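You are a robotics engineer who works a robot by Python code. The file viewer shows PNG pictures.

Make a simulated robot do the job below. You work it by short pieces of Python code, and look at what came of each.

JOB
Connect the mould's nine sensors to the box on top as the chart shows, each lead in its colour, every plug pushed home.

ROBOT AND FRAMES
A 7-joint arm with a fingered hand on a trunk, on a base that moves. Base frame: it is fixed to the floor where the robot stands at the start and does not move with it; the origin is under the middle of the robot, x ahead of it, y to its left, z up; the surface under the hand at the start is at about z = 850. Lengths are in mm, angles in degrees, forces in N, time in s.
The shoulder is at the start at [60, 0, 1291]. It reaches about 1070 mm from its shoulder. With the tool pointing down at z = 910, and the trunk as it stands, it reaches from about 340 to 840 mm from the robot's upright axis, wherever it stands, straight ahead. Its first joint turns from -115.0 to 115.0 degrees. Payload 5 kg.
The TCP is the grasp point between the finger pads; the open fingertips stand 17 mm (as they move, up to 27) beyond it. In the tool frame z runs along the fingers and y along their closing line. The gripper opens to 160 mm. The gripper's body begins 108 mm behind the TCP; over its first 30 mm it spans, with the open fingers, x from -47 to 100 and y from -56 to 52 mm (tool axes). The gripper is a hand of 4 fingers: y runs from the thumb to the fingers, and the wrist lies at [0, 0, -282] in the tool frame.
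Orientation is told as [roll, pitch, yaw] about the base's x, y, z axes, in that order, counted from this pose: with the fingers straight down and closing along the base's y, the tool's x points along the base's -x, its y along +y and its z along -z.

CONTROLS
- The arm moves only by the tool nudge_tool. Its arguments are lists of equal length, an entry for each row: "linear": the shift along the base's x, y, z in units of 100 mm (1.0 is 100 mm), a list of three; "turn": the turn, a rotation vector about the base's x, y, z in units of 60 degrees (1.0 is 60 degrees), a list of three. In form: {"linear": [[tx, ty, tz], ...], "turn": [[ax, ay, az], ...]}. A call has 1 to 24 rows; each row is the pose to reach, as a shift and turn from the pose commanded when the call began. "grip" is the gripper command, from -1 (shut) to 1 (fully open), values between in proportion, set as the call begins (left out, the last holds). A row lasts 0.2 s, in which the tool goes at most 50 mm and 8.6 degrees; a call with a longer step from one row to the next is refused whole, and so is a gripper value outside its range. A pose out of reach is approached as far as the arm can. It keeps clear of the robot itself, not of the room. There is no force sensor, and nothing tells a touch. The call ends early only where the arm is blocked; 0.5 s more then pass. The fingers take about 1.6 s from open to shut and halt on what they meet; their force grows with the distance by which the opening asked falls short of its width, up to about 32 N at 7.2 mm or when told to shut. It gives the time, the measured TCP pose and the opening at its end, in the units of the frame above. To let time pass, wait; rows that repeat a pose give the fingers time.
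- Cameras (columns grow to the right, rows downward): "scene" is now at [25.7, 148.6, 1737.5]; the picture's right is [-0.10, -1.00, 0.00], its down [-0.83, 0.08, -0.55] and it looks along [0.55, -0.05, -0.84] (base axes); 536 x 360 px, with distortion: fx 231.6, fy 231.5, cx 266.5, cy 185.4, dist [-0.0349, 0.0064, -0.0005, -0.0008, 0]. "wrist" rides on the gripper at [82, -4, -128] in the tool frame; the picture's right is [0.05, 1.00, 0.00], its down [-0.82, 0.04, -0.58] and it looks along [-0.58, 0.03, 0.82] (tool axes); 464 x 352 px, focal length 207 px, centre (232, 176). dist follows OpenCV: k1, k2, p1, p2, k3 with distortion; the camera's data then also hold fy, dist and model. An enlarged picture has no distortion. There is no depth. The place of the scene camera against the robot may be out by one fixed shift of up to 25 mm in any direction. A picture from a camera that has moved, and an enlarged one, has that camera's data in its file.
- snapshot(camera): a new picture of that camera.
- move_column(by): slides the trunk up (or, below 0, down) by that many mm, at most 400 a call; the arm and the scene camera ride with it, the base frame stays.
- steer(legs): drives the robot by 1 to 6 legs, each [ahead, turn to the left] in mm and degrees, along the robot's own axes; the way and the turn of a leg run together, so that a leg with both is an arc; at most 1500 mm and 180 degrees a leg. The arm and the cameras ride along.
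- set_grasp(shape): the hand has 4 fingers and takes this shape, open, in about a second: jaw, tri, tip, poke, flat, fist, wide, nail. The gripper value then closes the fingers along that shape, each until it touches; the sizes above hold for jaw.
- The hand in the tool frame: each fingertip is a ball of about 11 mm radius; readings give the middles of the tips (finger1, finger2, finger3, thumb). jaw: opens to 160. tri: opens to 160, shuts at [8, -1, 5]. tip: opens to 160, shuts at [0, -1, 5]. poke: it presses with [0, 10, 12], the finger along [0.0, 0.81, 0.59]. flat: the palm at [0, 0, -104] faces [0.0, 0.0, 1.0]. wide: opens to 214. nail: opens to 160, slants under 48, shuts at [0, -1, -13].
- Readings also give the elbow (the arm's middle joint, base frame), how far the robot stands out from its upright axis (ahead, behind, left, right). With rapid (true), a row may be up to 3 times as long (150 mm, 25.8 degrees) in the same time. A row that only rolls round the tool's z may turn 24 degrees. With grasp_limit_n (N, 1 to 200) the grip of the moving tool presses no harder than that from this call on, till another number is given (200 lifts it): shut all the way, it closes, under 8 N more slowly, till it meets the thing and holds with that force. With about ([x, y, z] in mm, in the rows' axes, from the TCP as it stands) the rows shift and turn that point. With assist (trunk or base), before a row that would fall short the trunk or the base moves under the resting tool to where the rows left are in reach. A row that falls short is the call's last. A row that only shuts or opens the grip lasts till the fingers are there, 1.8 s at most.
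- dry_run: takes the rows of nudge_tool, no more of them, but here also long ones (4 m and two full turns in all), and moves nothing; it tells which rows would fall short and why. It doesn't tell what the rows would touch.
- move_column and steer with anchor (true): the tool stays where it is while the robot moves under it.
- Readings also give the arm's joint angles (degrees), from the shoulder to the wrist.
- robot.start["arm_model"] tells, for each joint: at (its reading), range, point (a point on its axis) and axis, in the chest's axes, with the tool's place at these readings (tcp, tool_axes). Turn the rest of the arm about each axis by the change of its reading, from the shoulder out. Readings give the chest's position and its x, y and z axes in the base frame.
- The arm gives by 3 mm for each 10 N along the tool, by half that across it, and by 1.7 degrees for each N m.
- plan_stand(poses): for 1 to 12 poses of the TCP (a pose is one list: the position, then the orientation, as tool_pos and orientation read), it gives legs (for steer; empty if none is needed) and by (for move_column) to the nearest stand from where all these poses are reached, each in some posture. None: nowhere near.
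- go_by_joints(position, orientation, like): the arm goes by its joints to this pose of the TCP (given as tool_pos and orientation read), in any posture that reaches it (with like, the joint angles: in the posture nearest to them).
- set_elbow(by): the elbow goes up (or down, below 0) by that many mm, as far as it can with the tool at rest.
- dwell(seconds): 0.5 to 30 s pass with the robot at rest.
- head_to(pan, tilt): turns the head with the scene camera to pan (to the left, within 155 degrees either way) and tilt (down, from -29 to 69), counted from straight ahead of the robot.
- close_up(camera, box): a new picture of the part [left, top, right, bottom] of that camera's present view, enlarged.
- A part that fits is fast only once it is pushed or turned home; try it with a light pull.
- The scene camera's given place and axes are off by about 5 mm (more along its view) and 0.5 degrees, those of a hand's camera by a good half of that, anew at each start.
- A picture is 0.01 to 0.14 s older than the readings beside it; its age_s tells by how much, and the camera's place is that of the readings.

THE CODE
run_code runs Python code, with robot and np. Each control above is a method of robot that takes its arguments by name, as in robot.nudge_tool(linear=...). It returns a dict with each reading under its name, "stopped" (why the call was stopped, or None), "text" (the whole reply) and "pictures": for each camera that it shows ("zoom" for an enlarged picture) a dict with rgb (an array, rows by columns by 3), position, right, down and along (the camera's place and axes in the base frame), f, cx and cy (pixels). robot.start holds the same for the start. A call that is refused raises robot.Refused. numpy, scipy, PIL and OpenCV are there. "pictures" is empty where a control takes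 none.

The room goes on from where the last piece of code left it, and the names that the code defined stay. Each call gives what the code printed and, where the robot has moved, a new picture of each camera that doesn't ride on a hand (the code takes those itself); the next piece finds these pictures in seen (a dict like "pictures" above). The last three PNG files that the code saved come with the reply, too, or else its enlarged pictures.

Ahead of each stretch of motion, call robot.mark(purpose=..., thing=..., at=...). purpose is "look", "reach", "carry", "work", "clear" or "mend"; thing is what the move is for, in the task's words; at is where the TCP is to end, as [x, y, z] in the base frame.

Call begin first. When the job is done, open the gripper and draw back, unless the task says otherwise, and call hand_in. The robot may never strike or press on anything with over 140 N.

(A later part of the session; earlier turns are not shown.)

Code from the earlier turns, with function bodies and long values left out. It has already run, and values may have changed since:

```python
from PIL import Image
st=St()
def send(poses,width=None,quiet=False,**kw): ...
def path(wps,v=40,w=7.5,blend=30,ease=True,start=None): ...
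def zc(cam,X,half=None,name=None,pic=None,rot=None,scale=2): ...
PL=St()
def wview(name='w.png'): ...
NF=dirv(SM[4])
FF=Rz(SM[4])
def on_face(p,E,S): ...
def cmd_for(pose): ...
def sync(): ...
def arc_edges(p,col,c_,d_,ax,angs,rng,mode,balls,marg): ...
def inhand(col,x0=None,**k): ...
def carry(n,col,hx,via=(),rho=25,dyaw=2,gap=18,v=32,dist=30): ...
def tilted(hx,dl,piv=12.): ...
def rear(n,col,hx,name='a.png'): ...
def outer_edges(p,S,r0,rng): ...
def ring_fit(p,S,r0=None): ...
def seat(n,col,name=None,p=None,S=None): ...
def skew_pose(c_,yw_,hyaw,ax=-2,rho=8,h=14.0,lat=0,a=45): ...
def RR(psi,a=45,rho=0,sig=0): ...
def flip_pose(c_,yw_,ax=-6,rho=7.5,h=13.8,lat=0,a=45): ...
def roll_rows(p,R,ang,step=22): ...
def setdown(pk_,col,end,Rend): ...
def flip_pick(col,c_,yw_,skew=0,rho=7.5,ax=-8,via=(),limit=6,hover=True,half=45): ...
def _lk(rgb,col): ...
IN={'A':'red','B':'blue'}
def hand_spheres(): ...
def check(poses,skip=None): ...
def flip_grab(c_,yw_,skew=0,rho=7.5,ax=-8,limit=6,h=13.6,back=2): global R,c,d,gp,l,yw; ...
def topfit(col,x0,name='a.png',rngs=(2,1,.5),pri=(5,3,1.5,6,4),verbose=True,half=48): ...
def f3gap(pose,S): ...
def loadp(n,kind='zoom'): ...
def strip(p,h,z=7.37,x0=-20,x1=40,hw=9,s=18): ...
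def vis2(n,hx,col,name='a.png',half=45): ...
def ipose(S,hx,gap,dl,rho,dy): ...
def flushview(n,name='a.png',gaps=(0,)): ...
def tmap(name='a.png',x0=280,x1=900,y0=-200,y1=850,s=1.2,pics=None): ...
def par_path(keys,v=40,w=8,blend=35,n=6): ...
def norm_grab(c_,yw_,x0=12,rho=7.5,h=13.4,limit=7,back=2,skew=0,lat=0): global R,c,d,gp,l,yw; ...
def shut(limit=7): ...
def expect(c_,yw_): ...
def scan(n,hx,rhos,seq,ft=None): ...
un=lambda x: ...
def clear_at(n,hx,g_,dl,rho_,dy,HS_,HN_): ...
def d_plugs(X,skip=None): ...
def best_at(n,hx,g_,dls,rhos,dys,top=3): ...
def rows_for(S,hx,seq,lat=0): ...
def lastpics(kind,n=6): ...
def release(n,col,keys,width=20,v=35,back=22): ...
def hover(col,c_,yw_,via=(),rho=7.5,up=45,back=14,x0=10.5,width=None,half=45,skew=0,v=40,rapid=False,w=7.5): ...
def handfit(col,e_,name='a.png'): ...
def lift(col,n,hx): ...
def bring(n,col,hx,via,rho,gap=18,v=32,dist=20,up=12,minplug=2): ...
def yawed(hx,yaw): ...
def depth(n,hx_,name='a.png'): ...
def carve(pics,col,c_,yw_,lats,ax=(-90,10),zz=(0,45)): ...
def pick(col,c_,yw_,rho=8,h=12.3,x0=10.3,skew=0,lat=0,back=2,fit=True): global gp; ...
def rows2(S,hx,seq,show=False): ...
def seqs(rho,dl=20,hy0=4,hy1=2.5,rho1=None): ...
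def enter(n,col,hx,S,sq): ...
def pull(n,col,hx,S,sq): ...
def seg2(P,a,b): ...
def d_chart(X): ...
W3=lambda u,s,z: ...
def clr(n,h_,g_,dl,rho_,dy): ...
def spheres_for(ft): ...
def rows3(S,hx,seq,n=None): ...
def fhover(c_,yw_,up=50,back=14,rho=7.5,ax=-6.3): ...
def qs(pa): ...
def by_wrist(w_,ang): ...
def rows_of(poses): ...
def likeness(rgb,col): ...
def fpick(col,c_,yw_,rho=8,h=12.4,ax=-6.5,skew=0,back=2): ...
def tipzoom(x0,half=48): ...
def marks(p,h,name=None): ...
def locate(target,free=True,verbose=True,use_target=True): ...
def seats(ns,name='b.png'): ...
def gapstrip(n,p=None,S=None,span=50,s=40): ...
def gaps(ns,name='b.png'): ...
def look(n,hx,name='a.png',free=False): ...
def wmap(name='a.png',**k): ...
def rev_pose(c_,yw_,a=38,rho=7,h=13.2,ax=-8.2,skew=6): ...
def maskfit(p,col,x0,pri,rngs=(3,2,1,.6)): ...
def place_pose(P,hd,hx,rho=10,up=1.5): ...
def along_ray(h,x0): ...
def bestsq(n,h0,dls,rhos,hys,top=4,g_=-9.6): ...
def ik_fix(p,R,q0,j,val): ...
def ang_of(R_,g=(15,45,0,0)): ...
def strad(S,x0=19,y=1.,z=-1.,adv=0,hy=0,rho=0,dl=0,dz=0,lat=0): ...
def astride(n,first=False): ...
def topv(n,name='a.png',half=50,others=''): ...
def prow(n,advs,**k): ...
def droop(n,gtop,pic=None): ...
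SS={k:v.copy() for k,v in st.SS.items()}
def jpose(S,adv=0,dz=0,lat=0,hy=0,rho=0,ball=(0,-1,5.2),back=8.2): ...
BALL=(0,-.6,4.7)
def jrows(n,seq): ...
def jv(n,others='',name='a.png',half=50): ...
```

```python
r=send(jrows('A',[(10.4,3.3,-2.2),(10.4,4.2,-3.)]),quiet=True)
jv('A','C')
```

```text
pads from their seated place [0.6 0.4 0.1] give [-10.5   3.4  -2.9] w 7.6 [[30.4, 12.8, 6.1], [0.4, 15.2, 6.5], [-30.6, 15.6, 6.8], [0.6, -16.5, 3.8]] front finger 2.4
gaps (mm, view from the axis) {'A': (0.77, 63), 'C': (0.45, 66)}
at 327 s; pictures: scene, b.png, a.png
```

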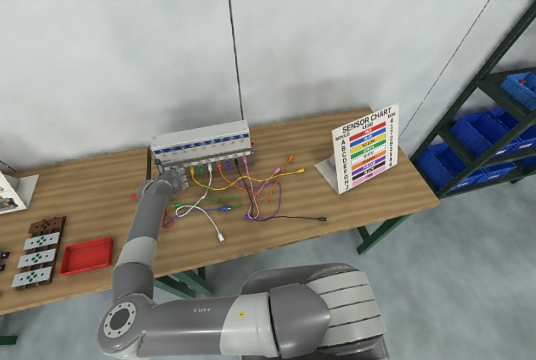

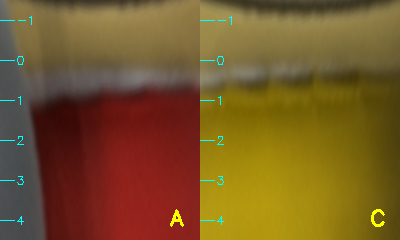

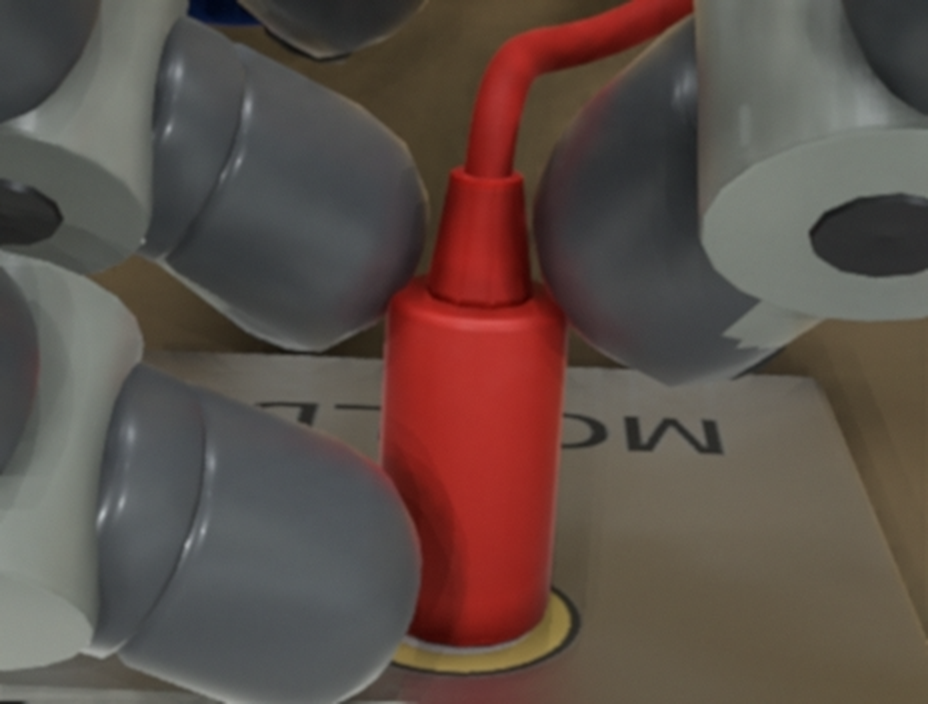

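```python
robot.mark(purpose='clear',thing='red plug in socket A',at=list(map(float,jrows('A',[(-6,36,0)])[0][0])))
r=send(jrows('A',[(5,1.6,-1),(-1,1,0),(-5,4,0),(-7,20,0),(-7,38,-8)]),quiet=True)
jv('A','BCDEFG',half=70)
```

```text
pads from their seated place [-7.7 -7.7 37.5] give [-0.6  1.1 -0.4] w 7.7 [[30.0, 15.5, 7.4], [0.4, 15.2, 6.5], [-30.6, 15.6, 6.8], [0.6, -16.5, 3.8]] front finger 10.1
gaps (mm, view from the axis) {'A': (0.62, 66), 'B': (-1.08, 66), 'C': (-1.1, 67), 'D': (1.77, 69), 'E': (0.9, 71), 'F': (1.1, 73)}
at 329 s; pictures: scene, b.png, a.png
```

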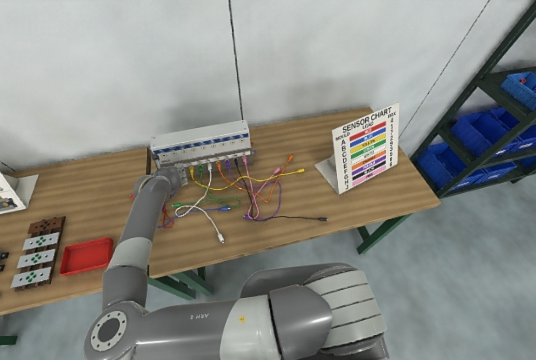

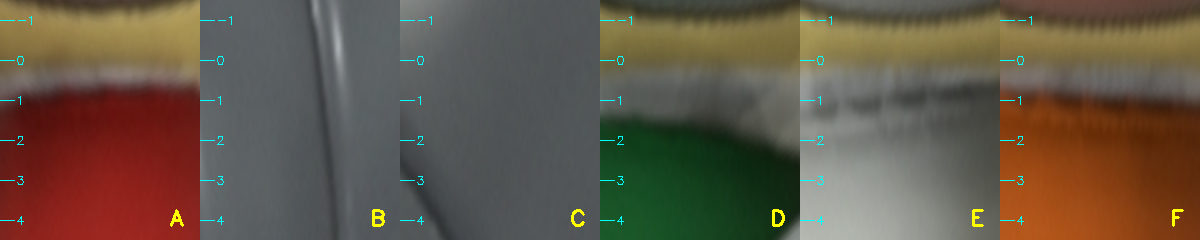

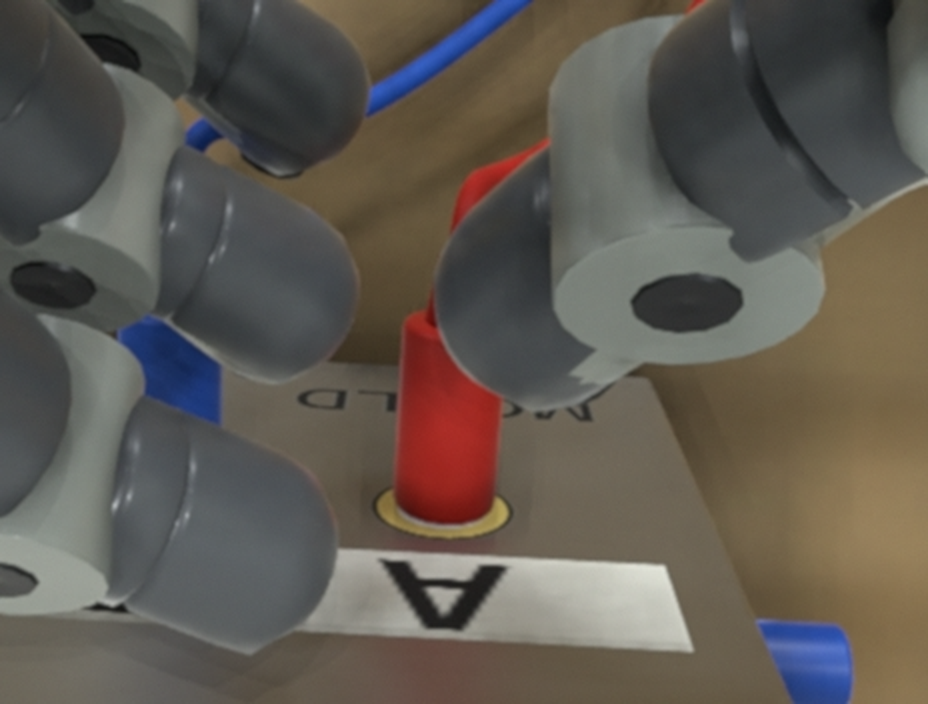

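```python
def jpress(n,l0=0,z0=-1.5,g0=1.,full=9.,zl=2.,ll=-1.3,up=30,others=''):
    top=jrows(n,[(-6,up,l0)])[0]
    robot.mark(purpose='reach',thing=f'{IN[n]} plug in socket {n}, to press it home',at=list(map(float,jrows(n,[(-3,0,0)])[0][0])))
    pa=path([top,jrows(n,[(-4.5,8,l0)])[0]],v=24,blend=10,ease=False)+jrows(n,[(-2.5-g0,z0+1,l0),(-1.5-g0,z0,l0)])
    r=send(pa,quiet=True)
    robot.mark(purpose='work',thing=f'press {IN[n]} plug home in socket {n}',at=list(map(float,jrows(n,[(0,0,0)])[0][0])))
    r=send(jrows(n,[(1-g0,z0,l0*.8),(2.5,z0*.3+.3,l0*.35+ll*.2),(5,zl*.65,ll*.55),(7.2,zl*.9,ll*.8),(full,zl,ll)]),quiet=True)
    jv(n,others)
def joff(n,zl=2.,ll=-1.3): return jrows(n,[(4,zl*.6,ll*.5),(-1.5,1,0),(-5,6,0),(-6,22,0)])
jpress('B',l0=1.,others='A')
```

```text
pads from their seated place [ 0.8 -0.1 -0.2] give [-8.3  1.5 -2.5] w 7.2 [[30.7, 13.0, 5.8], [-0.4, 13.7, 7.3], [-30.6, 15.6, 6.8], [0.6, -16.5, 3.8]] front finger 2.2
gaps (mm, view from the axis) {'B': (0.65, 63), 'A': (0.72, 64)}
at 332 s; pictures: scene, b.png, a.png
```

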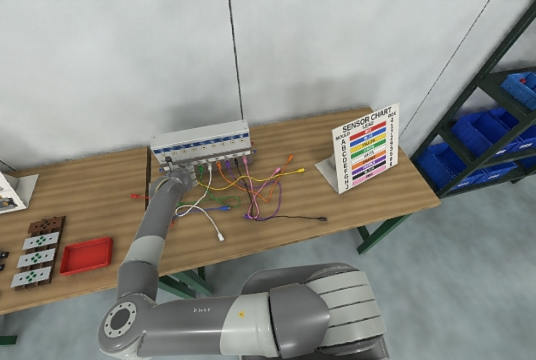

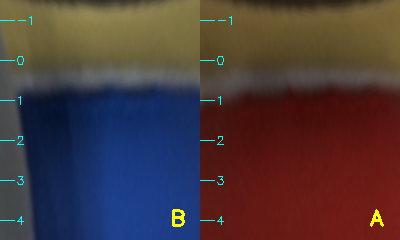

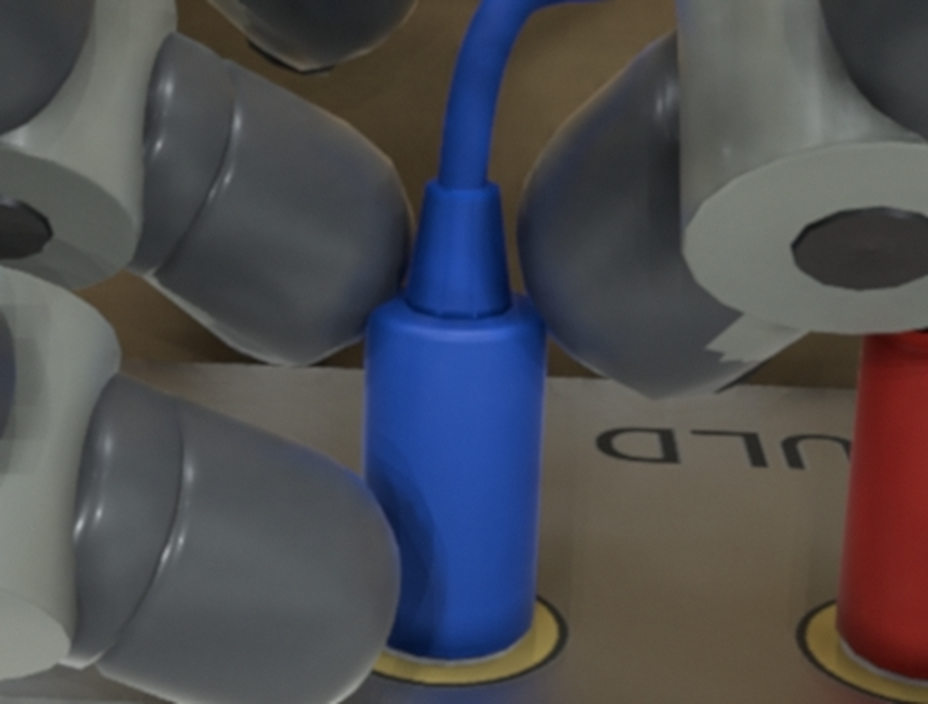

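```python
def jpress(n,frm=None,l0=0,z0=-1.5,g0=1.,full=9.,zl=2.,ll=-1.3,up=31,others=''):
    top=jrows(n,[(-7,up,l0)])[0]; pre=[]; wps=[top,jrows(n,[(-4.5,8,l0)])[0]]; s0=None
    robot.mark(purpose='reach',thing=f'{IN[n]} plug in socket {n}, to press it home',at=list(map(float,jrows(n,[(-3,0,0)])[0][0])))
    if frm: pre=jrows(frm,[(3,1.2,-.6),(-3,1,0),(-5,10,0)]); s0=pre[-1]; wps=[jrows(frm,[(-7,up,0)])[0]]+wps
    pa=pre+path(wps,v=24,blend=10,ease=False,start=s0)+jrows(n,[(-2.5-g0,z0+1,l0),(-1.5-g0,z0,l0)])
    r=send(pa,quiet=True)
    robot.mark(purpose='work',thing=f'press {IN[n]} plug home in socket {n}',at=list(map(float,jrows(n,[(0,0,0)])[0][0])))
    r=send(jrows(n,[(1-g0,z0,l0*.8),(2.5,z0*.3+.3,l0*.35+ll*.2),(5,zl*.65,ll*.55),(7.2,zl*.9,ll*.8),(full,zl,ll)]),quiet=True); print(r['joint angles'])
    jv(n,others)
jpress('D',frm='B',l0=3.5,z0=-2.5,g0=2,others='ABC')
```

```text
[-93.7, 102.6, -75.5, 103.0, 120.0, 43.3, 43.4]
   pads from their seated place [ 1.2  0.4 -0.5] give [-7.6  2.1 -2.2] w 9.6 [[29.9, 12.8, 5.2], [-0.4, 13.7, 6.6], [-30.4, 15.5, 6.1], [0.6, -16.5, 3.8]] front finger 2.9
gaps (mm, view from the axis) {'D': (0.12, 63), 'A': (0.77, 68), 'B': (0.5, 66), 'C': (0.87, 64)}
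at 336 s; pictures: scene, b.png, a.png
```

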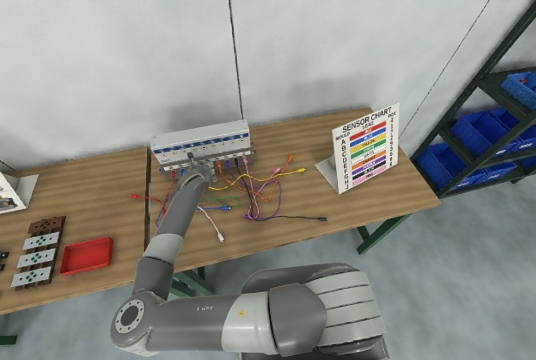

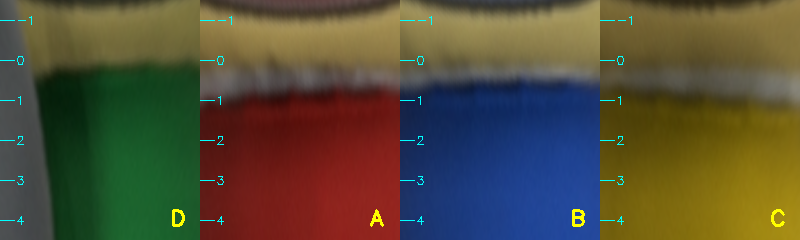

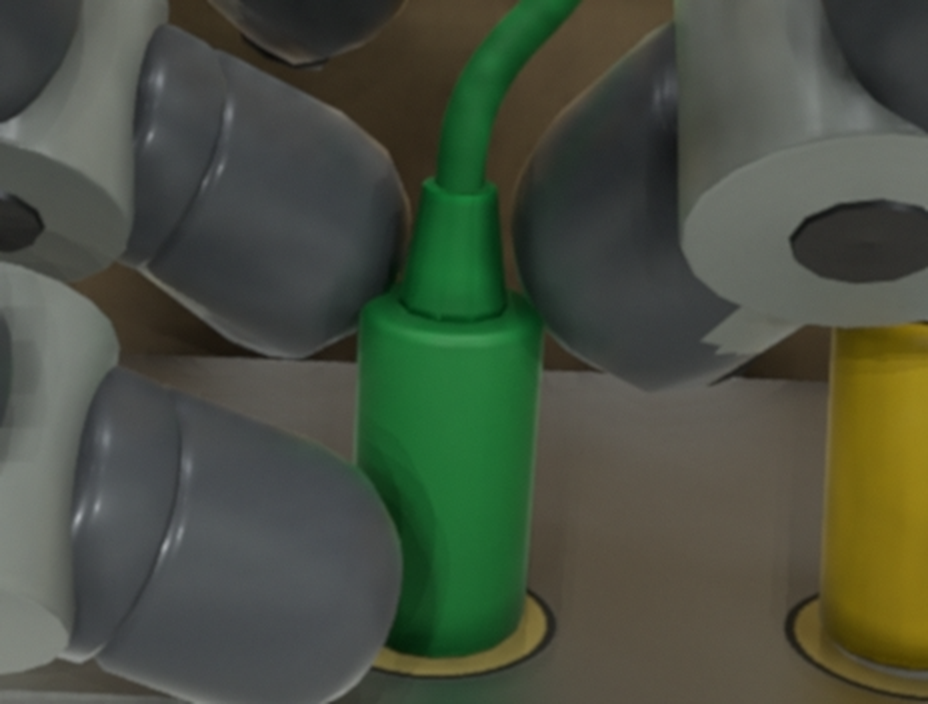

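```python
jpress('E',frm='D',l0=1.2,z0=-2.5,g0=1,ll=-1.8,zl=2.2,others='ABCD')
```

```text
[-91.6, 102.1, -74.0, 106.7, 125.7, 46.0, 33.7]
   pads from their seated place [ 1.1 -0.7  0.4] give [-7.6  0.9 -1.4] w 8.9 [[30.0, 13.0, 5.4], [-0.1, 15.0, 5.8], [-30.5, 14.1, 6.6], [-0.6, -16.8, 3.7]] front finger 2.7
gaps (mm, view from the axis) {'E': (0.72, 63), 'A': (0.75, 71), 'B': (0.52, 68), 'C': (0.77, 66), 'D': (0.15, 64)}
at 340 s; pictures: scene, b.png, a.png
```

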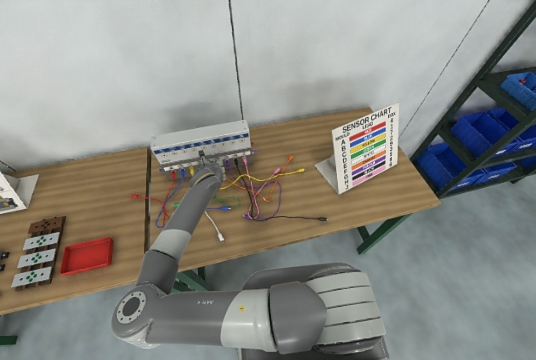

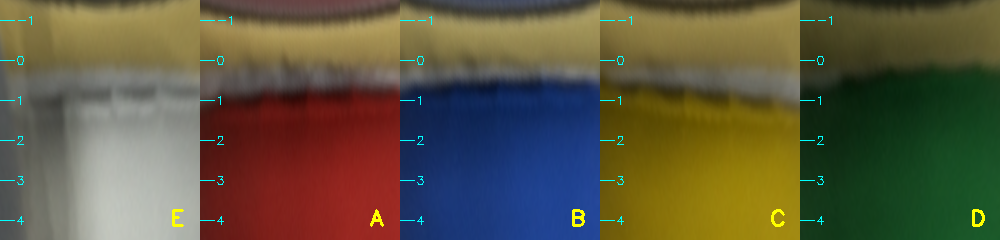

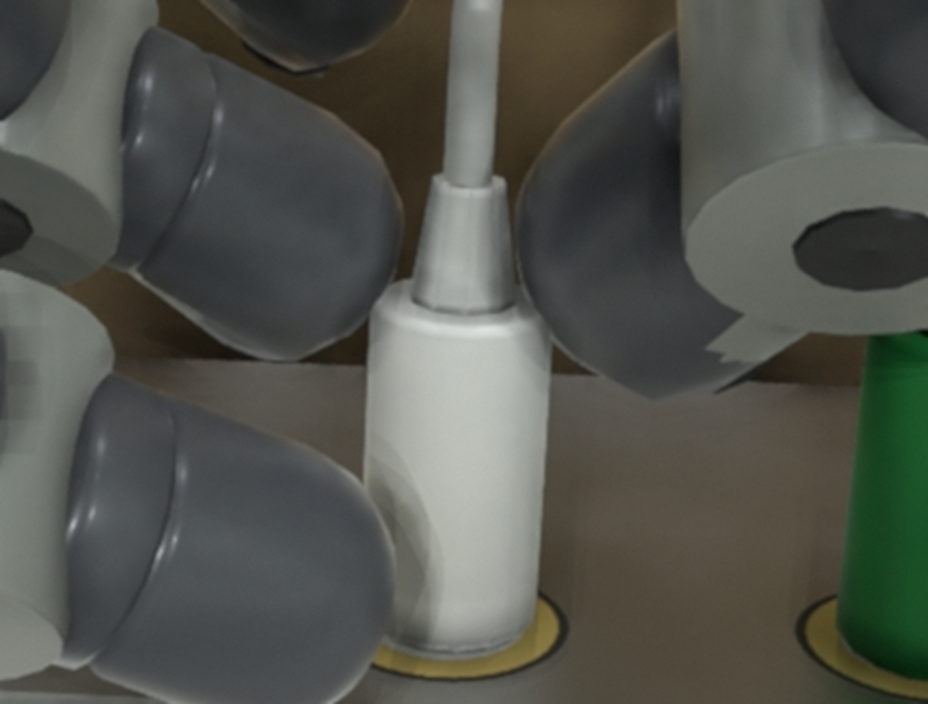

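```python
jpress('F',frm='E',l0=-1.2,z0=-2.5,g0=1,ll=-1.2,zl=2.6,others='BCDE')
Image.open('b.png').save('c.png')
jpress('G',frm='F',l0=0,z0=-2.5,g0=1,ll=-1.4,zl=2.6,others='CDEFHJ')
```

```text
[-88.6, 101.2, -72.4, 109.7, 130.1, 49.0, 24.5]
   pads from their seated place [ 1.1 -1.5  1.3] give [-7.2 -0.7 -1. ] w 8.8 [[30.6, 12.9, 5.3], [0.1, 15.1, 7.4], [-29.9, 14.8, 6.9], [-0.6, -16.8, 3.7]] front finger 2.4
gaps (mm, view from the axis) {'F': (2.57, 64), 'B': (0.5, 71), 'C': (0.7, 69), 'D': (0.25, 66), 'E': (0.5, 64)}
[-85.8, 102.3, -72.8, 112.4, 132.1, 54.4, 18.4]
   pads from their seated place [ 1.1 -2.3  1.4] give [-7.4 -0.2 -0.5] w 9.8 [[30.1, 13.1, 4.8], [0.0, 14.6, 6.0], [-29.4, 15.0, 6.1], [0.0, -17.6, 4.2]] front finger 3.2
gaps (mm, view from the axis) {'G': (2.3, 64), 'C': (0.62, 71), 'D': (0.3, 69), 'E': (0.45, 66), 'F': (1.2, 64), 'H': (1.25, 64), 'J': (0.5, 66)}
at 347 s; pictures: scene, c.png, b.png, a.png
```

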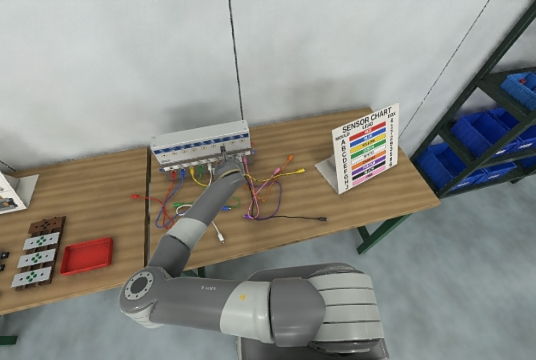

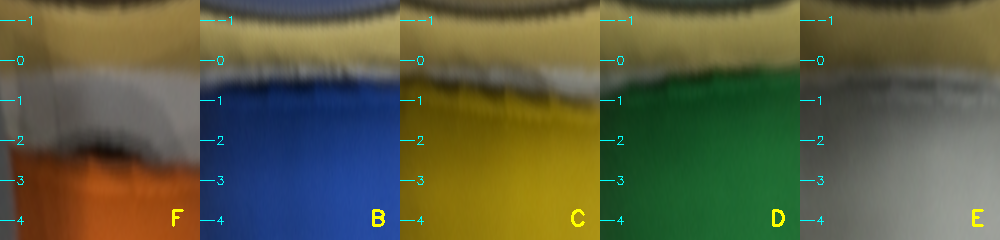

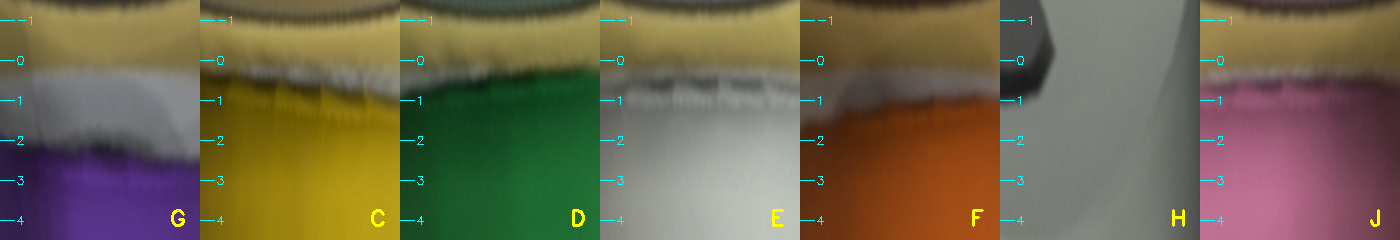

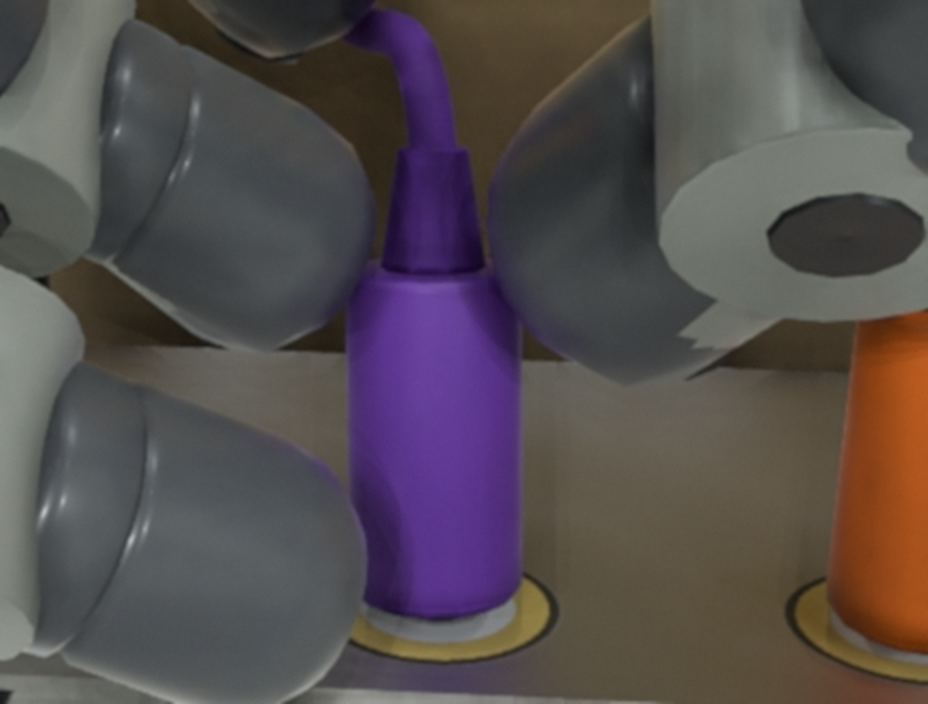

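```python
robot.mark(purpose='mend',thing='purple plug in socket G, pads lower',at=list(map(float,jrows('G',[(-3,-5,0)])[0][0])))
r=send(jrows('G',[(3,1.5,-.3),(-3,0,.5),(-3.5,-3.5,.5),(-3,-5.5,.5)]),quiet=True)
jv('G','F')
```

```text
pads from their seated place [-3.9  0.8 -3.9] give [-0.4  0.1  1.3] w 7.4 [[30.3, 15.5, 7.3], [0.5, 13.1, 7.6], [-30.2, 14.6, 6.0], [-0.7, -16.7, 3.4]] front finger 6.2
gaps (mm, view from the axis) {'G': (2.27, 61), 'F': (1.22, 62)}
at 348 s; pictures: scene, b.png, a.png
```

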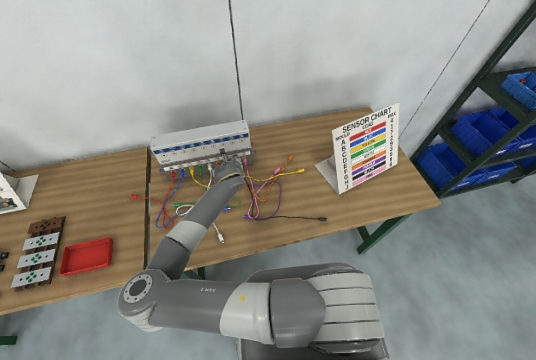

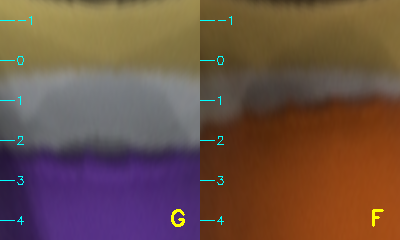

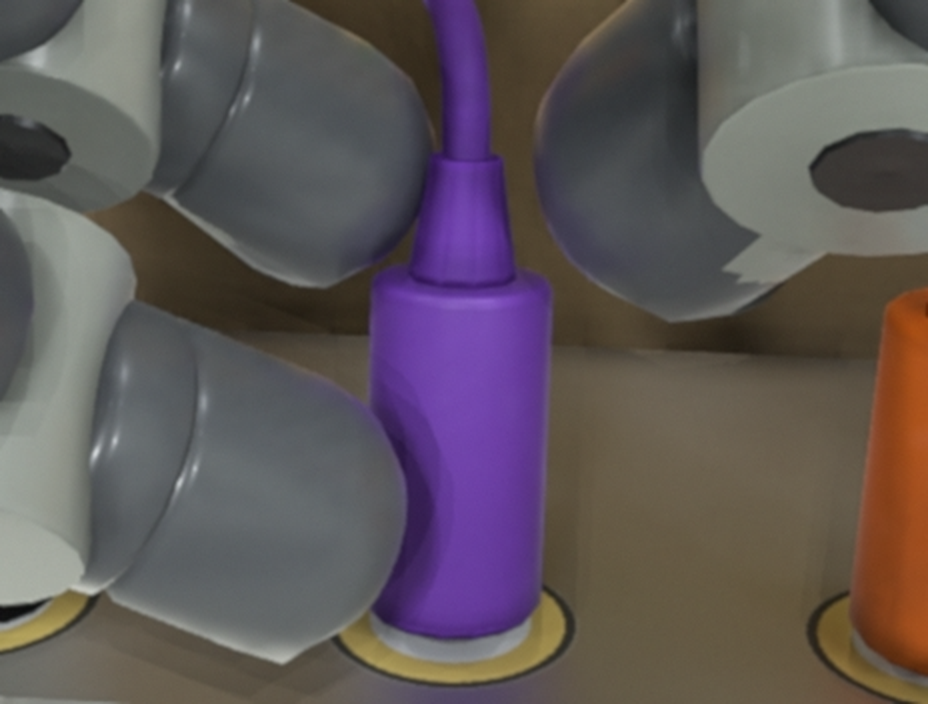

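```python
robot.mark(purpose='work',thing='press purple plug home in socket G',at=list(map(float,jrows('G',[(0,0,0)])[0][0])))
r=send(jrows('G',[(-.5,-5.5,.2),(2,-4.3,0),(4,-2.5,0),(6,-.8,0),(8.5,.6,0)]),quiet=True)
jv('G','F')
```

```text
pads from their seated place [ 0.9 -0.5 -1. ] give [-6.9 -0.1 -1.6] w 8.8 [[29.7, 14.2, 4.7], [0.1, 14.2, 6.1], [-30.2, 15.7, 6.1], [-0.7, -16.7, 3.4]] front finger 3.7
gaps (mm, view from the axis) {'G': (1.67, 63), 'F': (1.2, 64)}
at 350 s; pictures: scene, b.png, a.png
```

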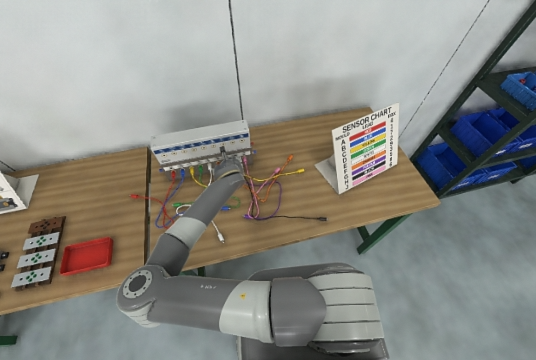

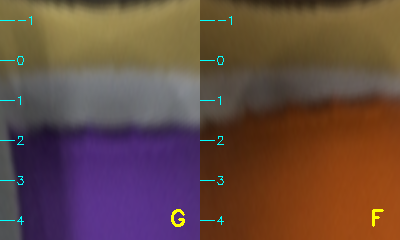

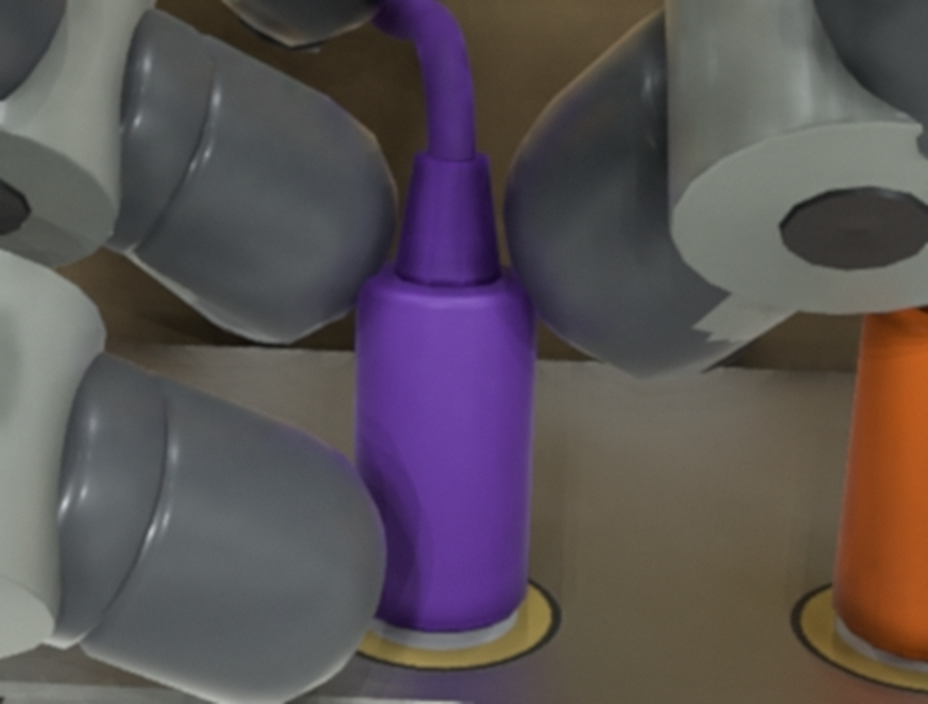

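```python
robot.mark(purpose='mend',thing='purple plug in socket G, free its cable from the rear finger',at=list(map(float,jrows('G',[(-7,32,0)])[0][0])))
r=send(jrows('G',[(3,1.5,0),(-3,4,0),(-5,14,0),(-6,26,0),(-6,32,0)]),quiet=True,width=26)
jv('G','BCDEFHJ',half=100); wview();
```

```text
pads from their seated place [-6.8  1.1 32.3] give [-0.4  2.3  0.5] w 26.4 [[30.0, 23.3, 5.7], [-0.3, 24.0, 6.8], [-30.1, 23.5, 6.2], [-0.2, -26.1, 3.5]] front finger 10.4
gaps (mm, view from the axis) {'G': (1.42, 65), 'B': (0.52, 72), 'C': (0.67, 71), 'D': (0.3, 69), 'E': (0.5, 67), 'F': (1.55, 66), 'H': (2.55, 66), 'J': (2.35, 67)}
at 351 s; pictures: scene, b.png, a.png, w.png
```

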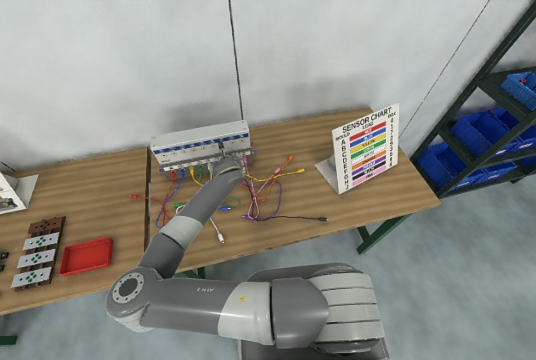

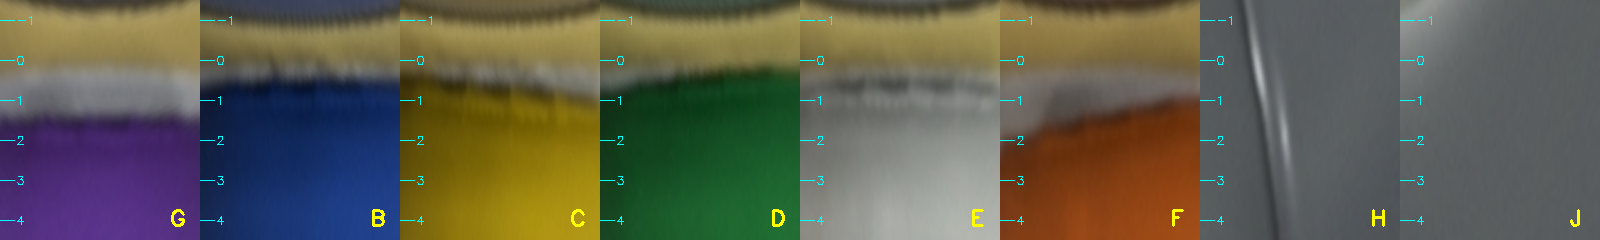

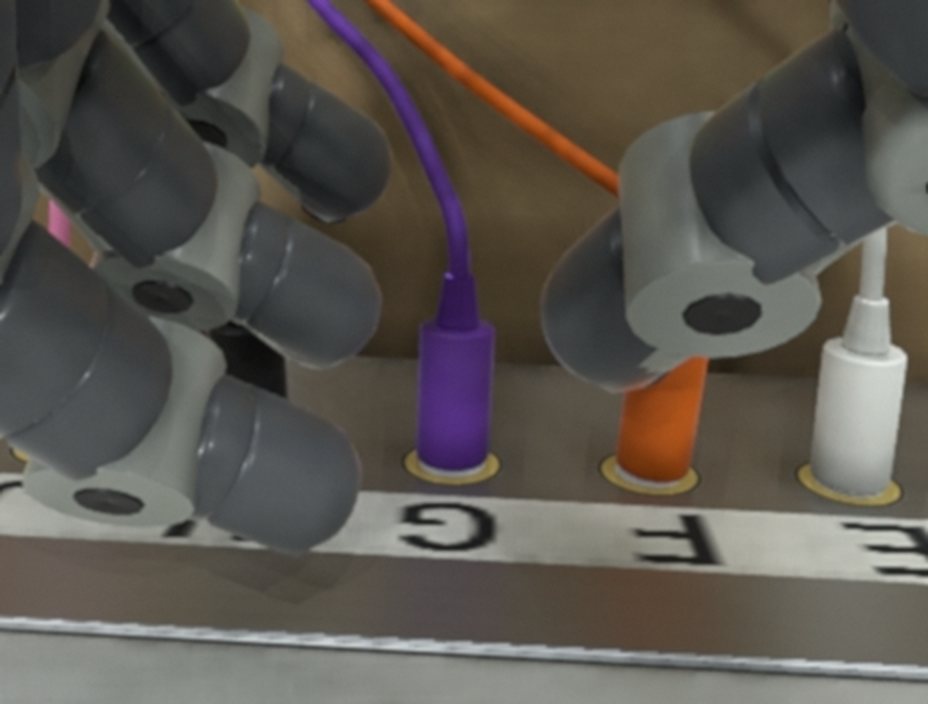

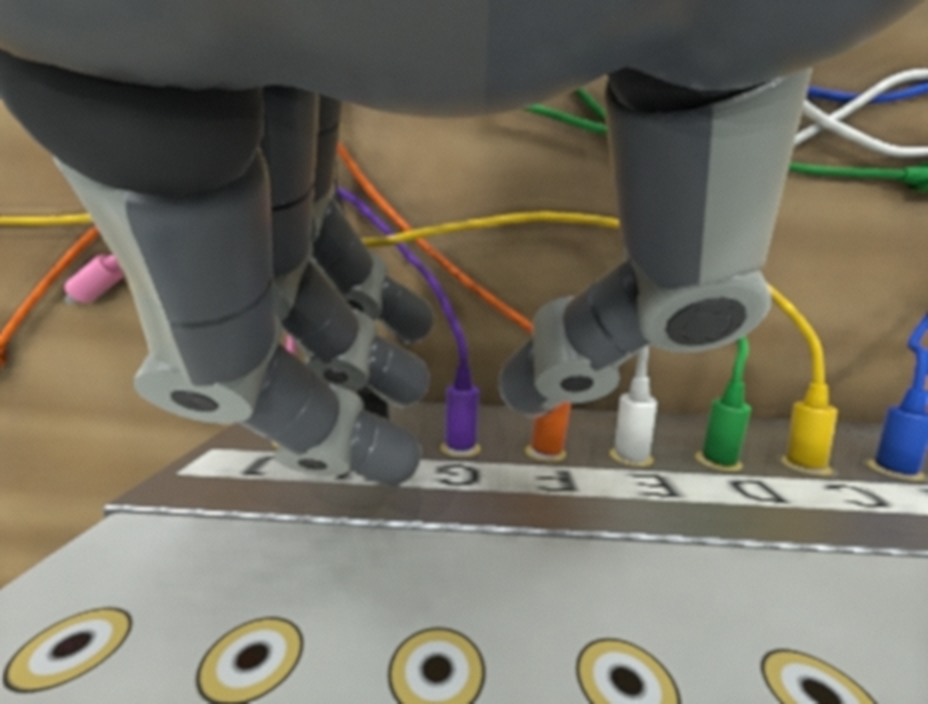

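```python
SS={k:v.copy() for k,v in st.SS.items()}; S=locate('G'); SS={k:v.copy() for k,v in st.SS.items()}; sync()
robot.mark(purpose='reach',thing='purple plug in socket G, to press it home',at=list(map(float,jrows('G',[(-4,-3,0)])[0][0])))
r=send(jrows('G',[(-6,26,-1),(-5.5,14,-1.5),(-5,4,-1.5),(-4.5,-2,-1.5)]),quiet=True,width=17)
jv('G','F',half=70,name='c.png')
r=send(jrows('G',[(-4.2,-3,-.8),(-3.8,-3.5,0)]),quiet=True,width=8)
jv('G','F',half=70)
```

```text
socket G shift [0.12, 0.96, -0.11, -0.02, -0.05, -0.06] sd [0.04, 0.02, 0.06] {'B': (14, [0.2, 0.6]), 'C': (35, [0.4, 0.4]), 'D': (32, [0.6, 0.3]), 'E': (40, [0.8, 0.2]), 'F': (44, [0.9, 0.2]), '6': (32, [1.0, -0.1]), 'G': (32, [1.0, 0.1]), '7': (38, [1.0, -0.1]), '8': (48, [0.9, -0.1]), 'J': (7, [1.3, 0.3]), '9': (48, [1.0, -0.0])}
   pads from their seated place [-4.7 -2.2 -0.9] give [-0.8 -0.2  0.2] w 18.6 [[29.3, 19.2, 6.6], [-0.2, 19.1, 6.1], [-30.2, 18.9, 7.1], [1.0, -21.2, 4.1]] front finger 8.1
gaps (mm, view from the axis) {'G': (1.45, 61), 'F': (1.52, 62)}
   pads from their seated place [-4.1 -0.4 -3.1] give [-0.8  0.7 -0.1] w 9.0 [[30.1, 10.6, 5.1], [-0.7, 13.1, 5.0], [-30.8, 10.1, 5.6], [-0.1, -11.7, 1.8]] front finger 8.1
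gaps (mm, view from the axis) {'G': (1.5, 61), 'F': (1.52, 62)}
at 354 s; pictures: scene, c.png, b.png, a.png
```

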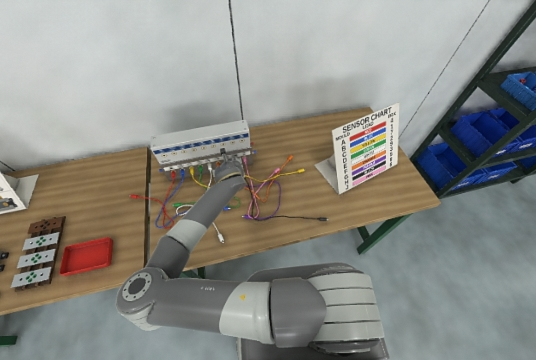

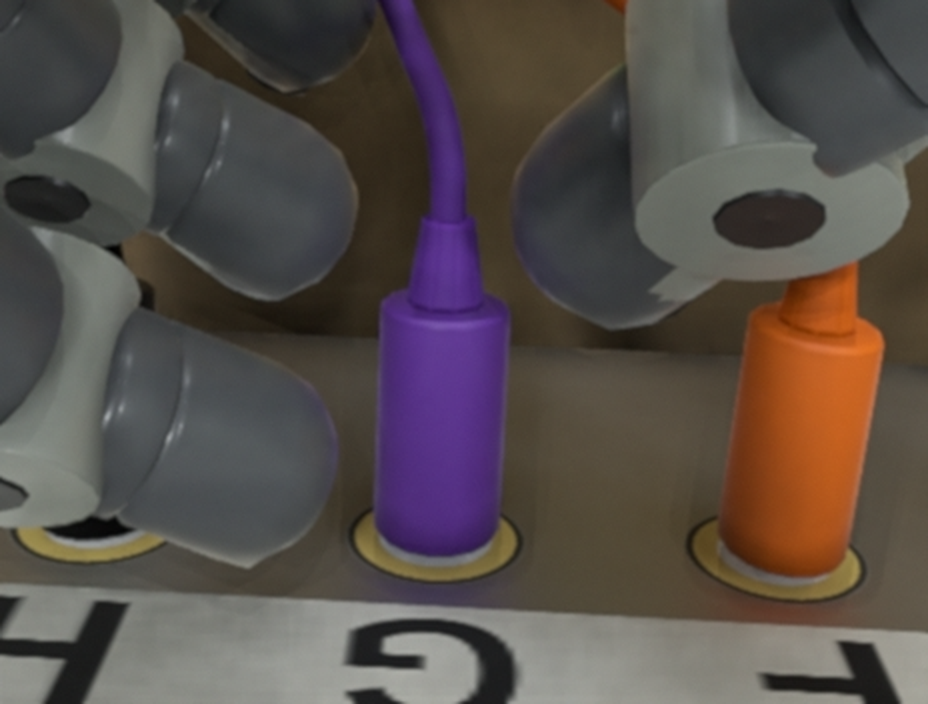

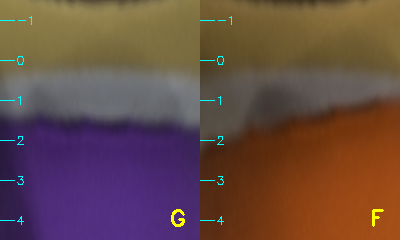

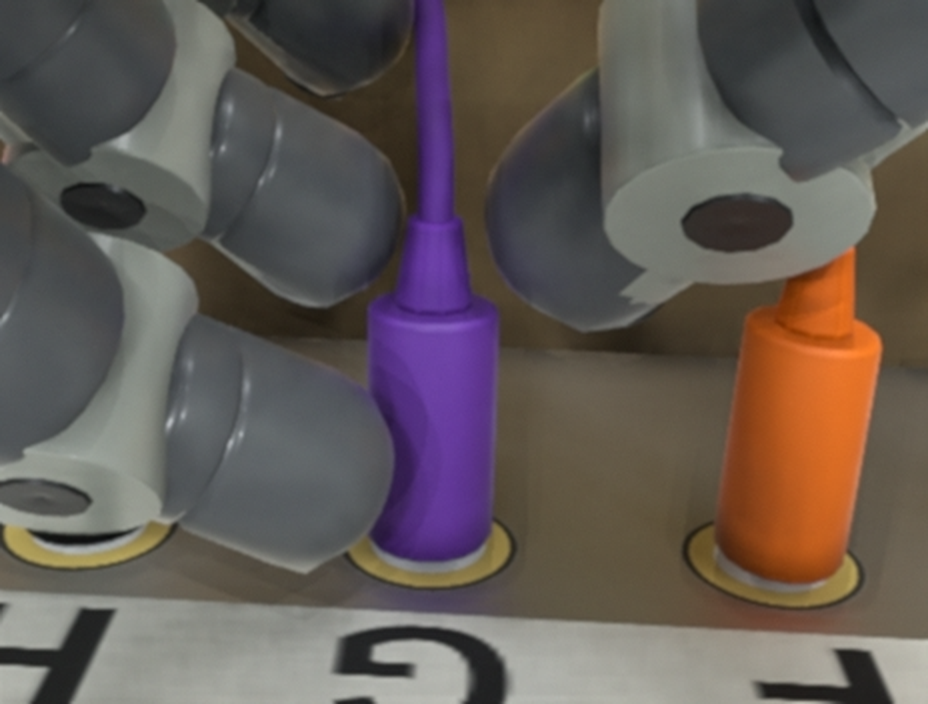

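```python
robot.mark(purpose='work',thing='press purple plug home in socket G',at=list(map(float,jrows('G',[(0,0,0)])[0][0])))
r=send(jrows('G',[(-.8,-3.5,0),(2,-2.6,0),(4.3,-1.2,0),(6.5,.2,0),(8.5,1.2,0)]),quiet=True)
jv('G','F',half=70)
```

```text
pads from their seated place [ 1.1 -1.2 -1. ] give [-7.4 -0.8 -1.6] w 10.0 [[29.7, 12.8, 4.7], [-0.3, 15.4, 5.8], [-30.0, 14.9, 5.9], [0.5, -16.2, 3.7]] front finger 3.5
gaps (mm, view from the axis) {'G': (0.82, 63), 'F': (1.52, 64)}
at 355 s; pictures: scene, b.png, a.png
```

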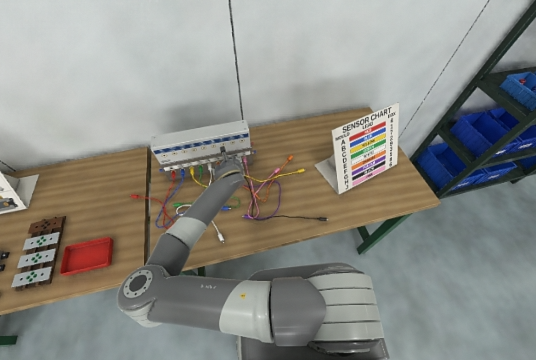

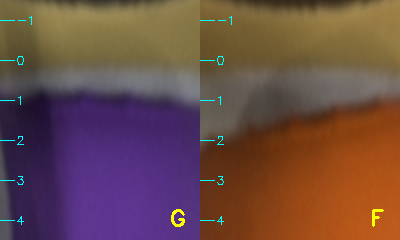

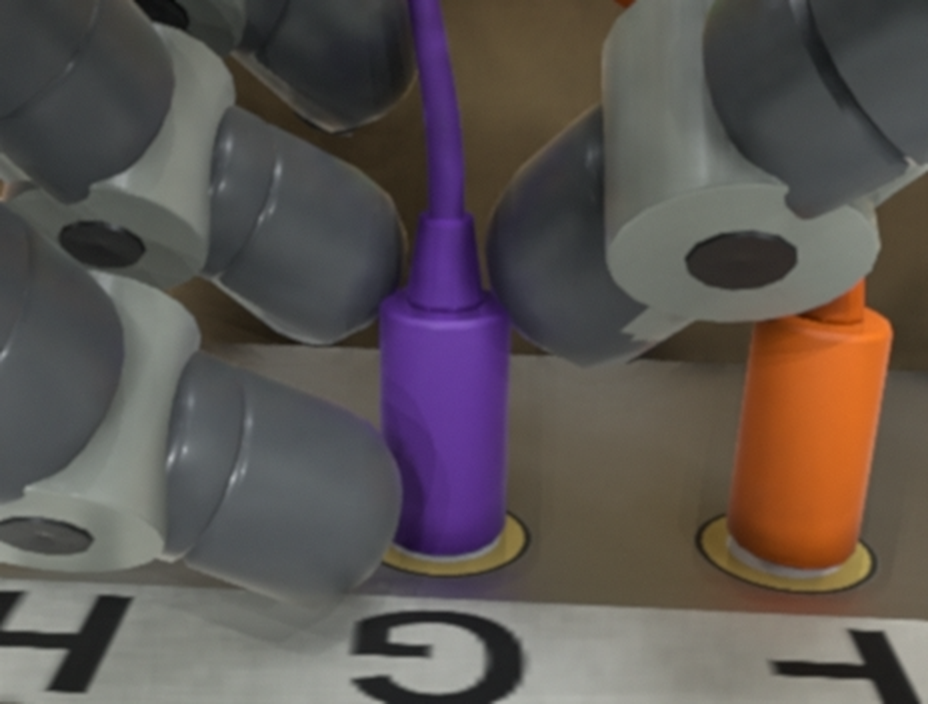

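```python
r=send(jrows('G',[(9,2.4,.7),(9.5,3.4,1.2)]),quiet=True)
jv('G','F',half=70)
```

```text
pads from their seated place [ 1.9 -1.1  1.2] give [-8.2 -1.1 -2.3] w 9.1 [[29.5, 12.6, 3.9], [0.1, 15.8, 6.9], [-30.2, 10.5, 4.4], [-0.3, -15.4, 3.1]] front finger 3.4
gaps (mm, view from the axis) {'G': (0.17, 64), 'F': (1.5, 64)}
at 356 s; pictures: scene, b.png, a.png
```

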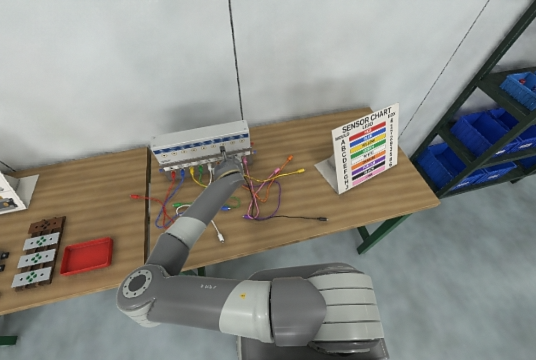

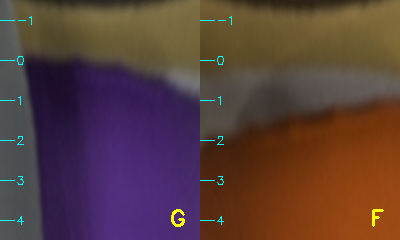

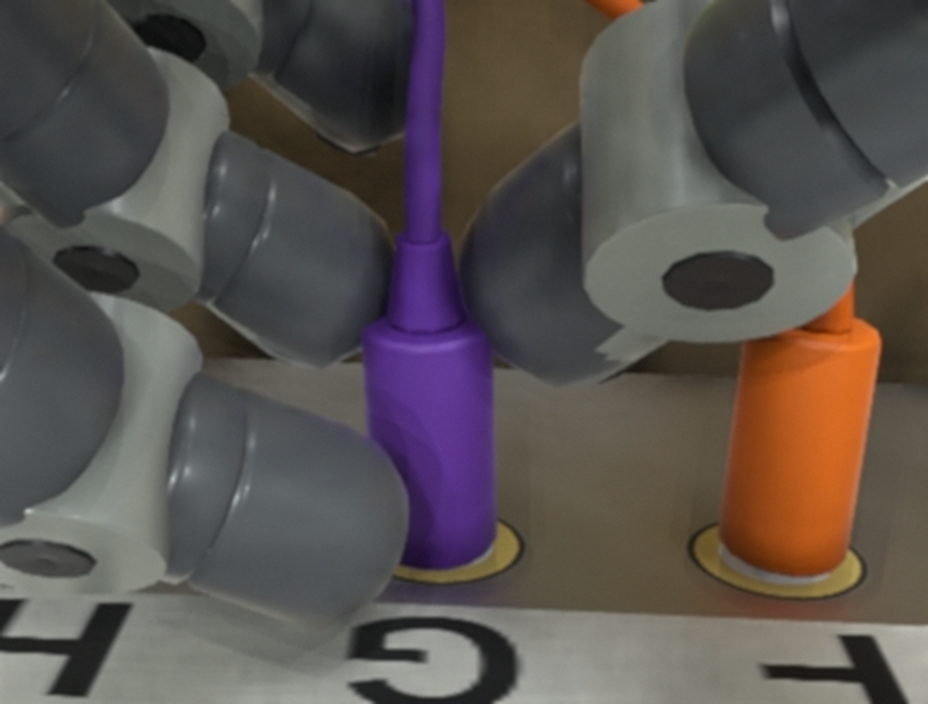

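```python
r=send(jrows('G',[(8.8,2.6,2.6),(8.3,2.0,3.6)]),quiet=True)
jv('G','F',half=70)
```

```text
pads from their seated place [1.6 0.  1.3] give [-6.2 -3.   0.1] w 8.2 [[29.8, 13.1, 4.4], [-0.2, 16.1, 6.9], [-29.5, 12.6, 5.6], [0.3, -14.6, 4.5]] front finger 3.3
gaps (mm, view from the axis) {'G': (0.17, 63), 'F': (1.52, 64)}
at 357 s; pictures: scene, b.png, a.png
```

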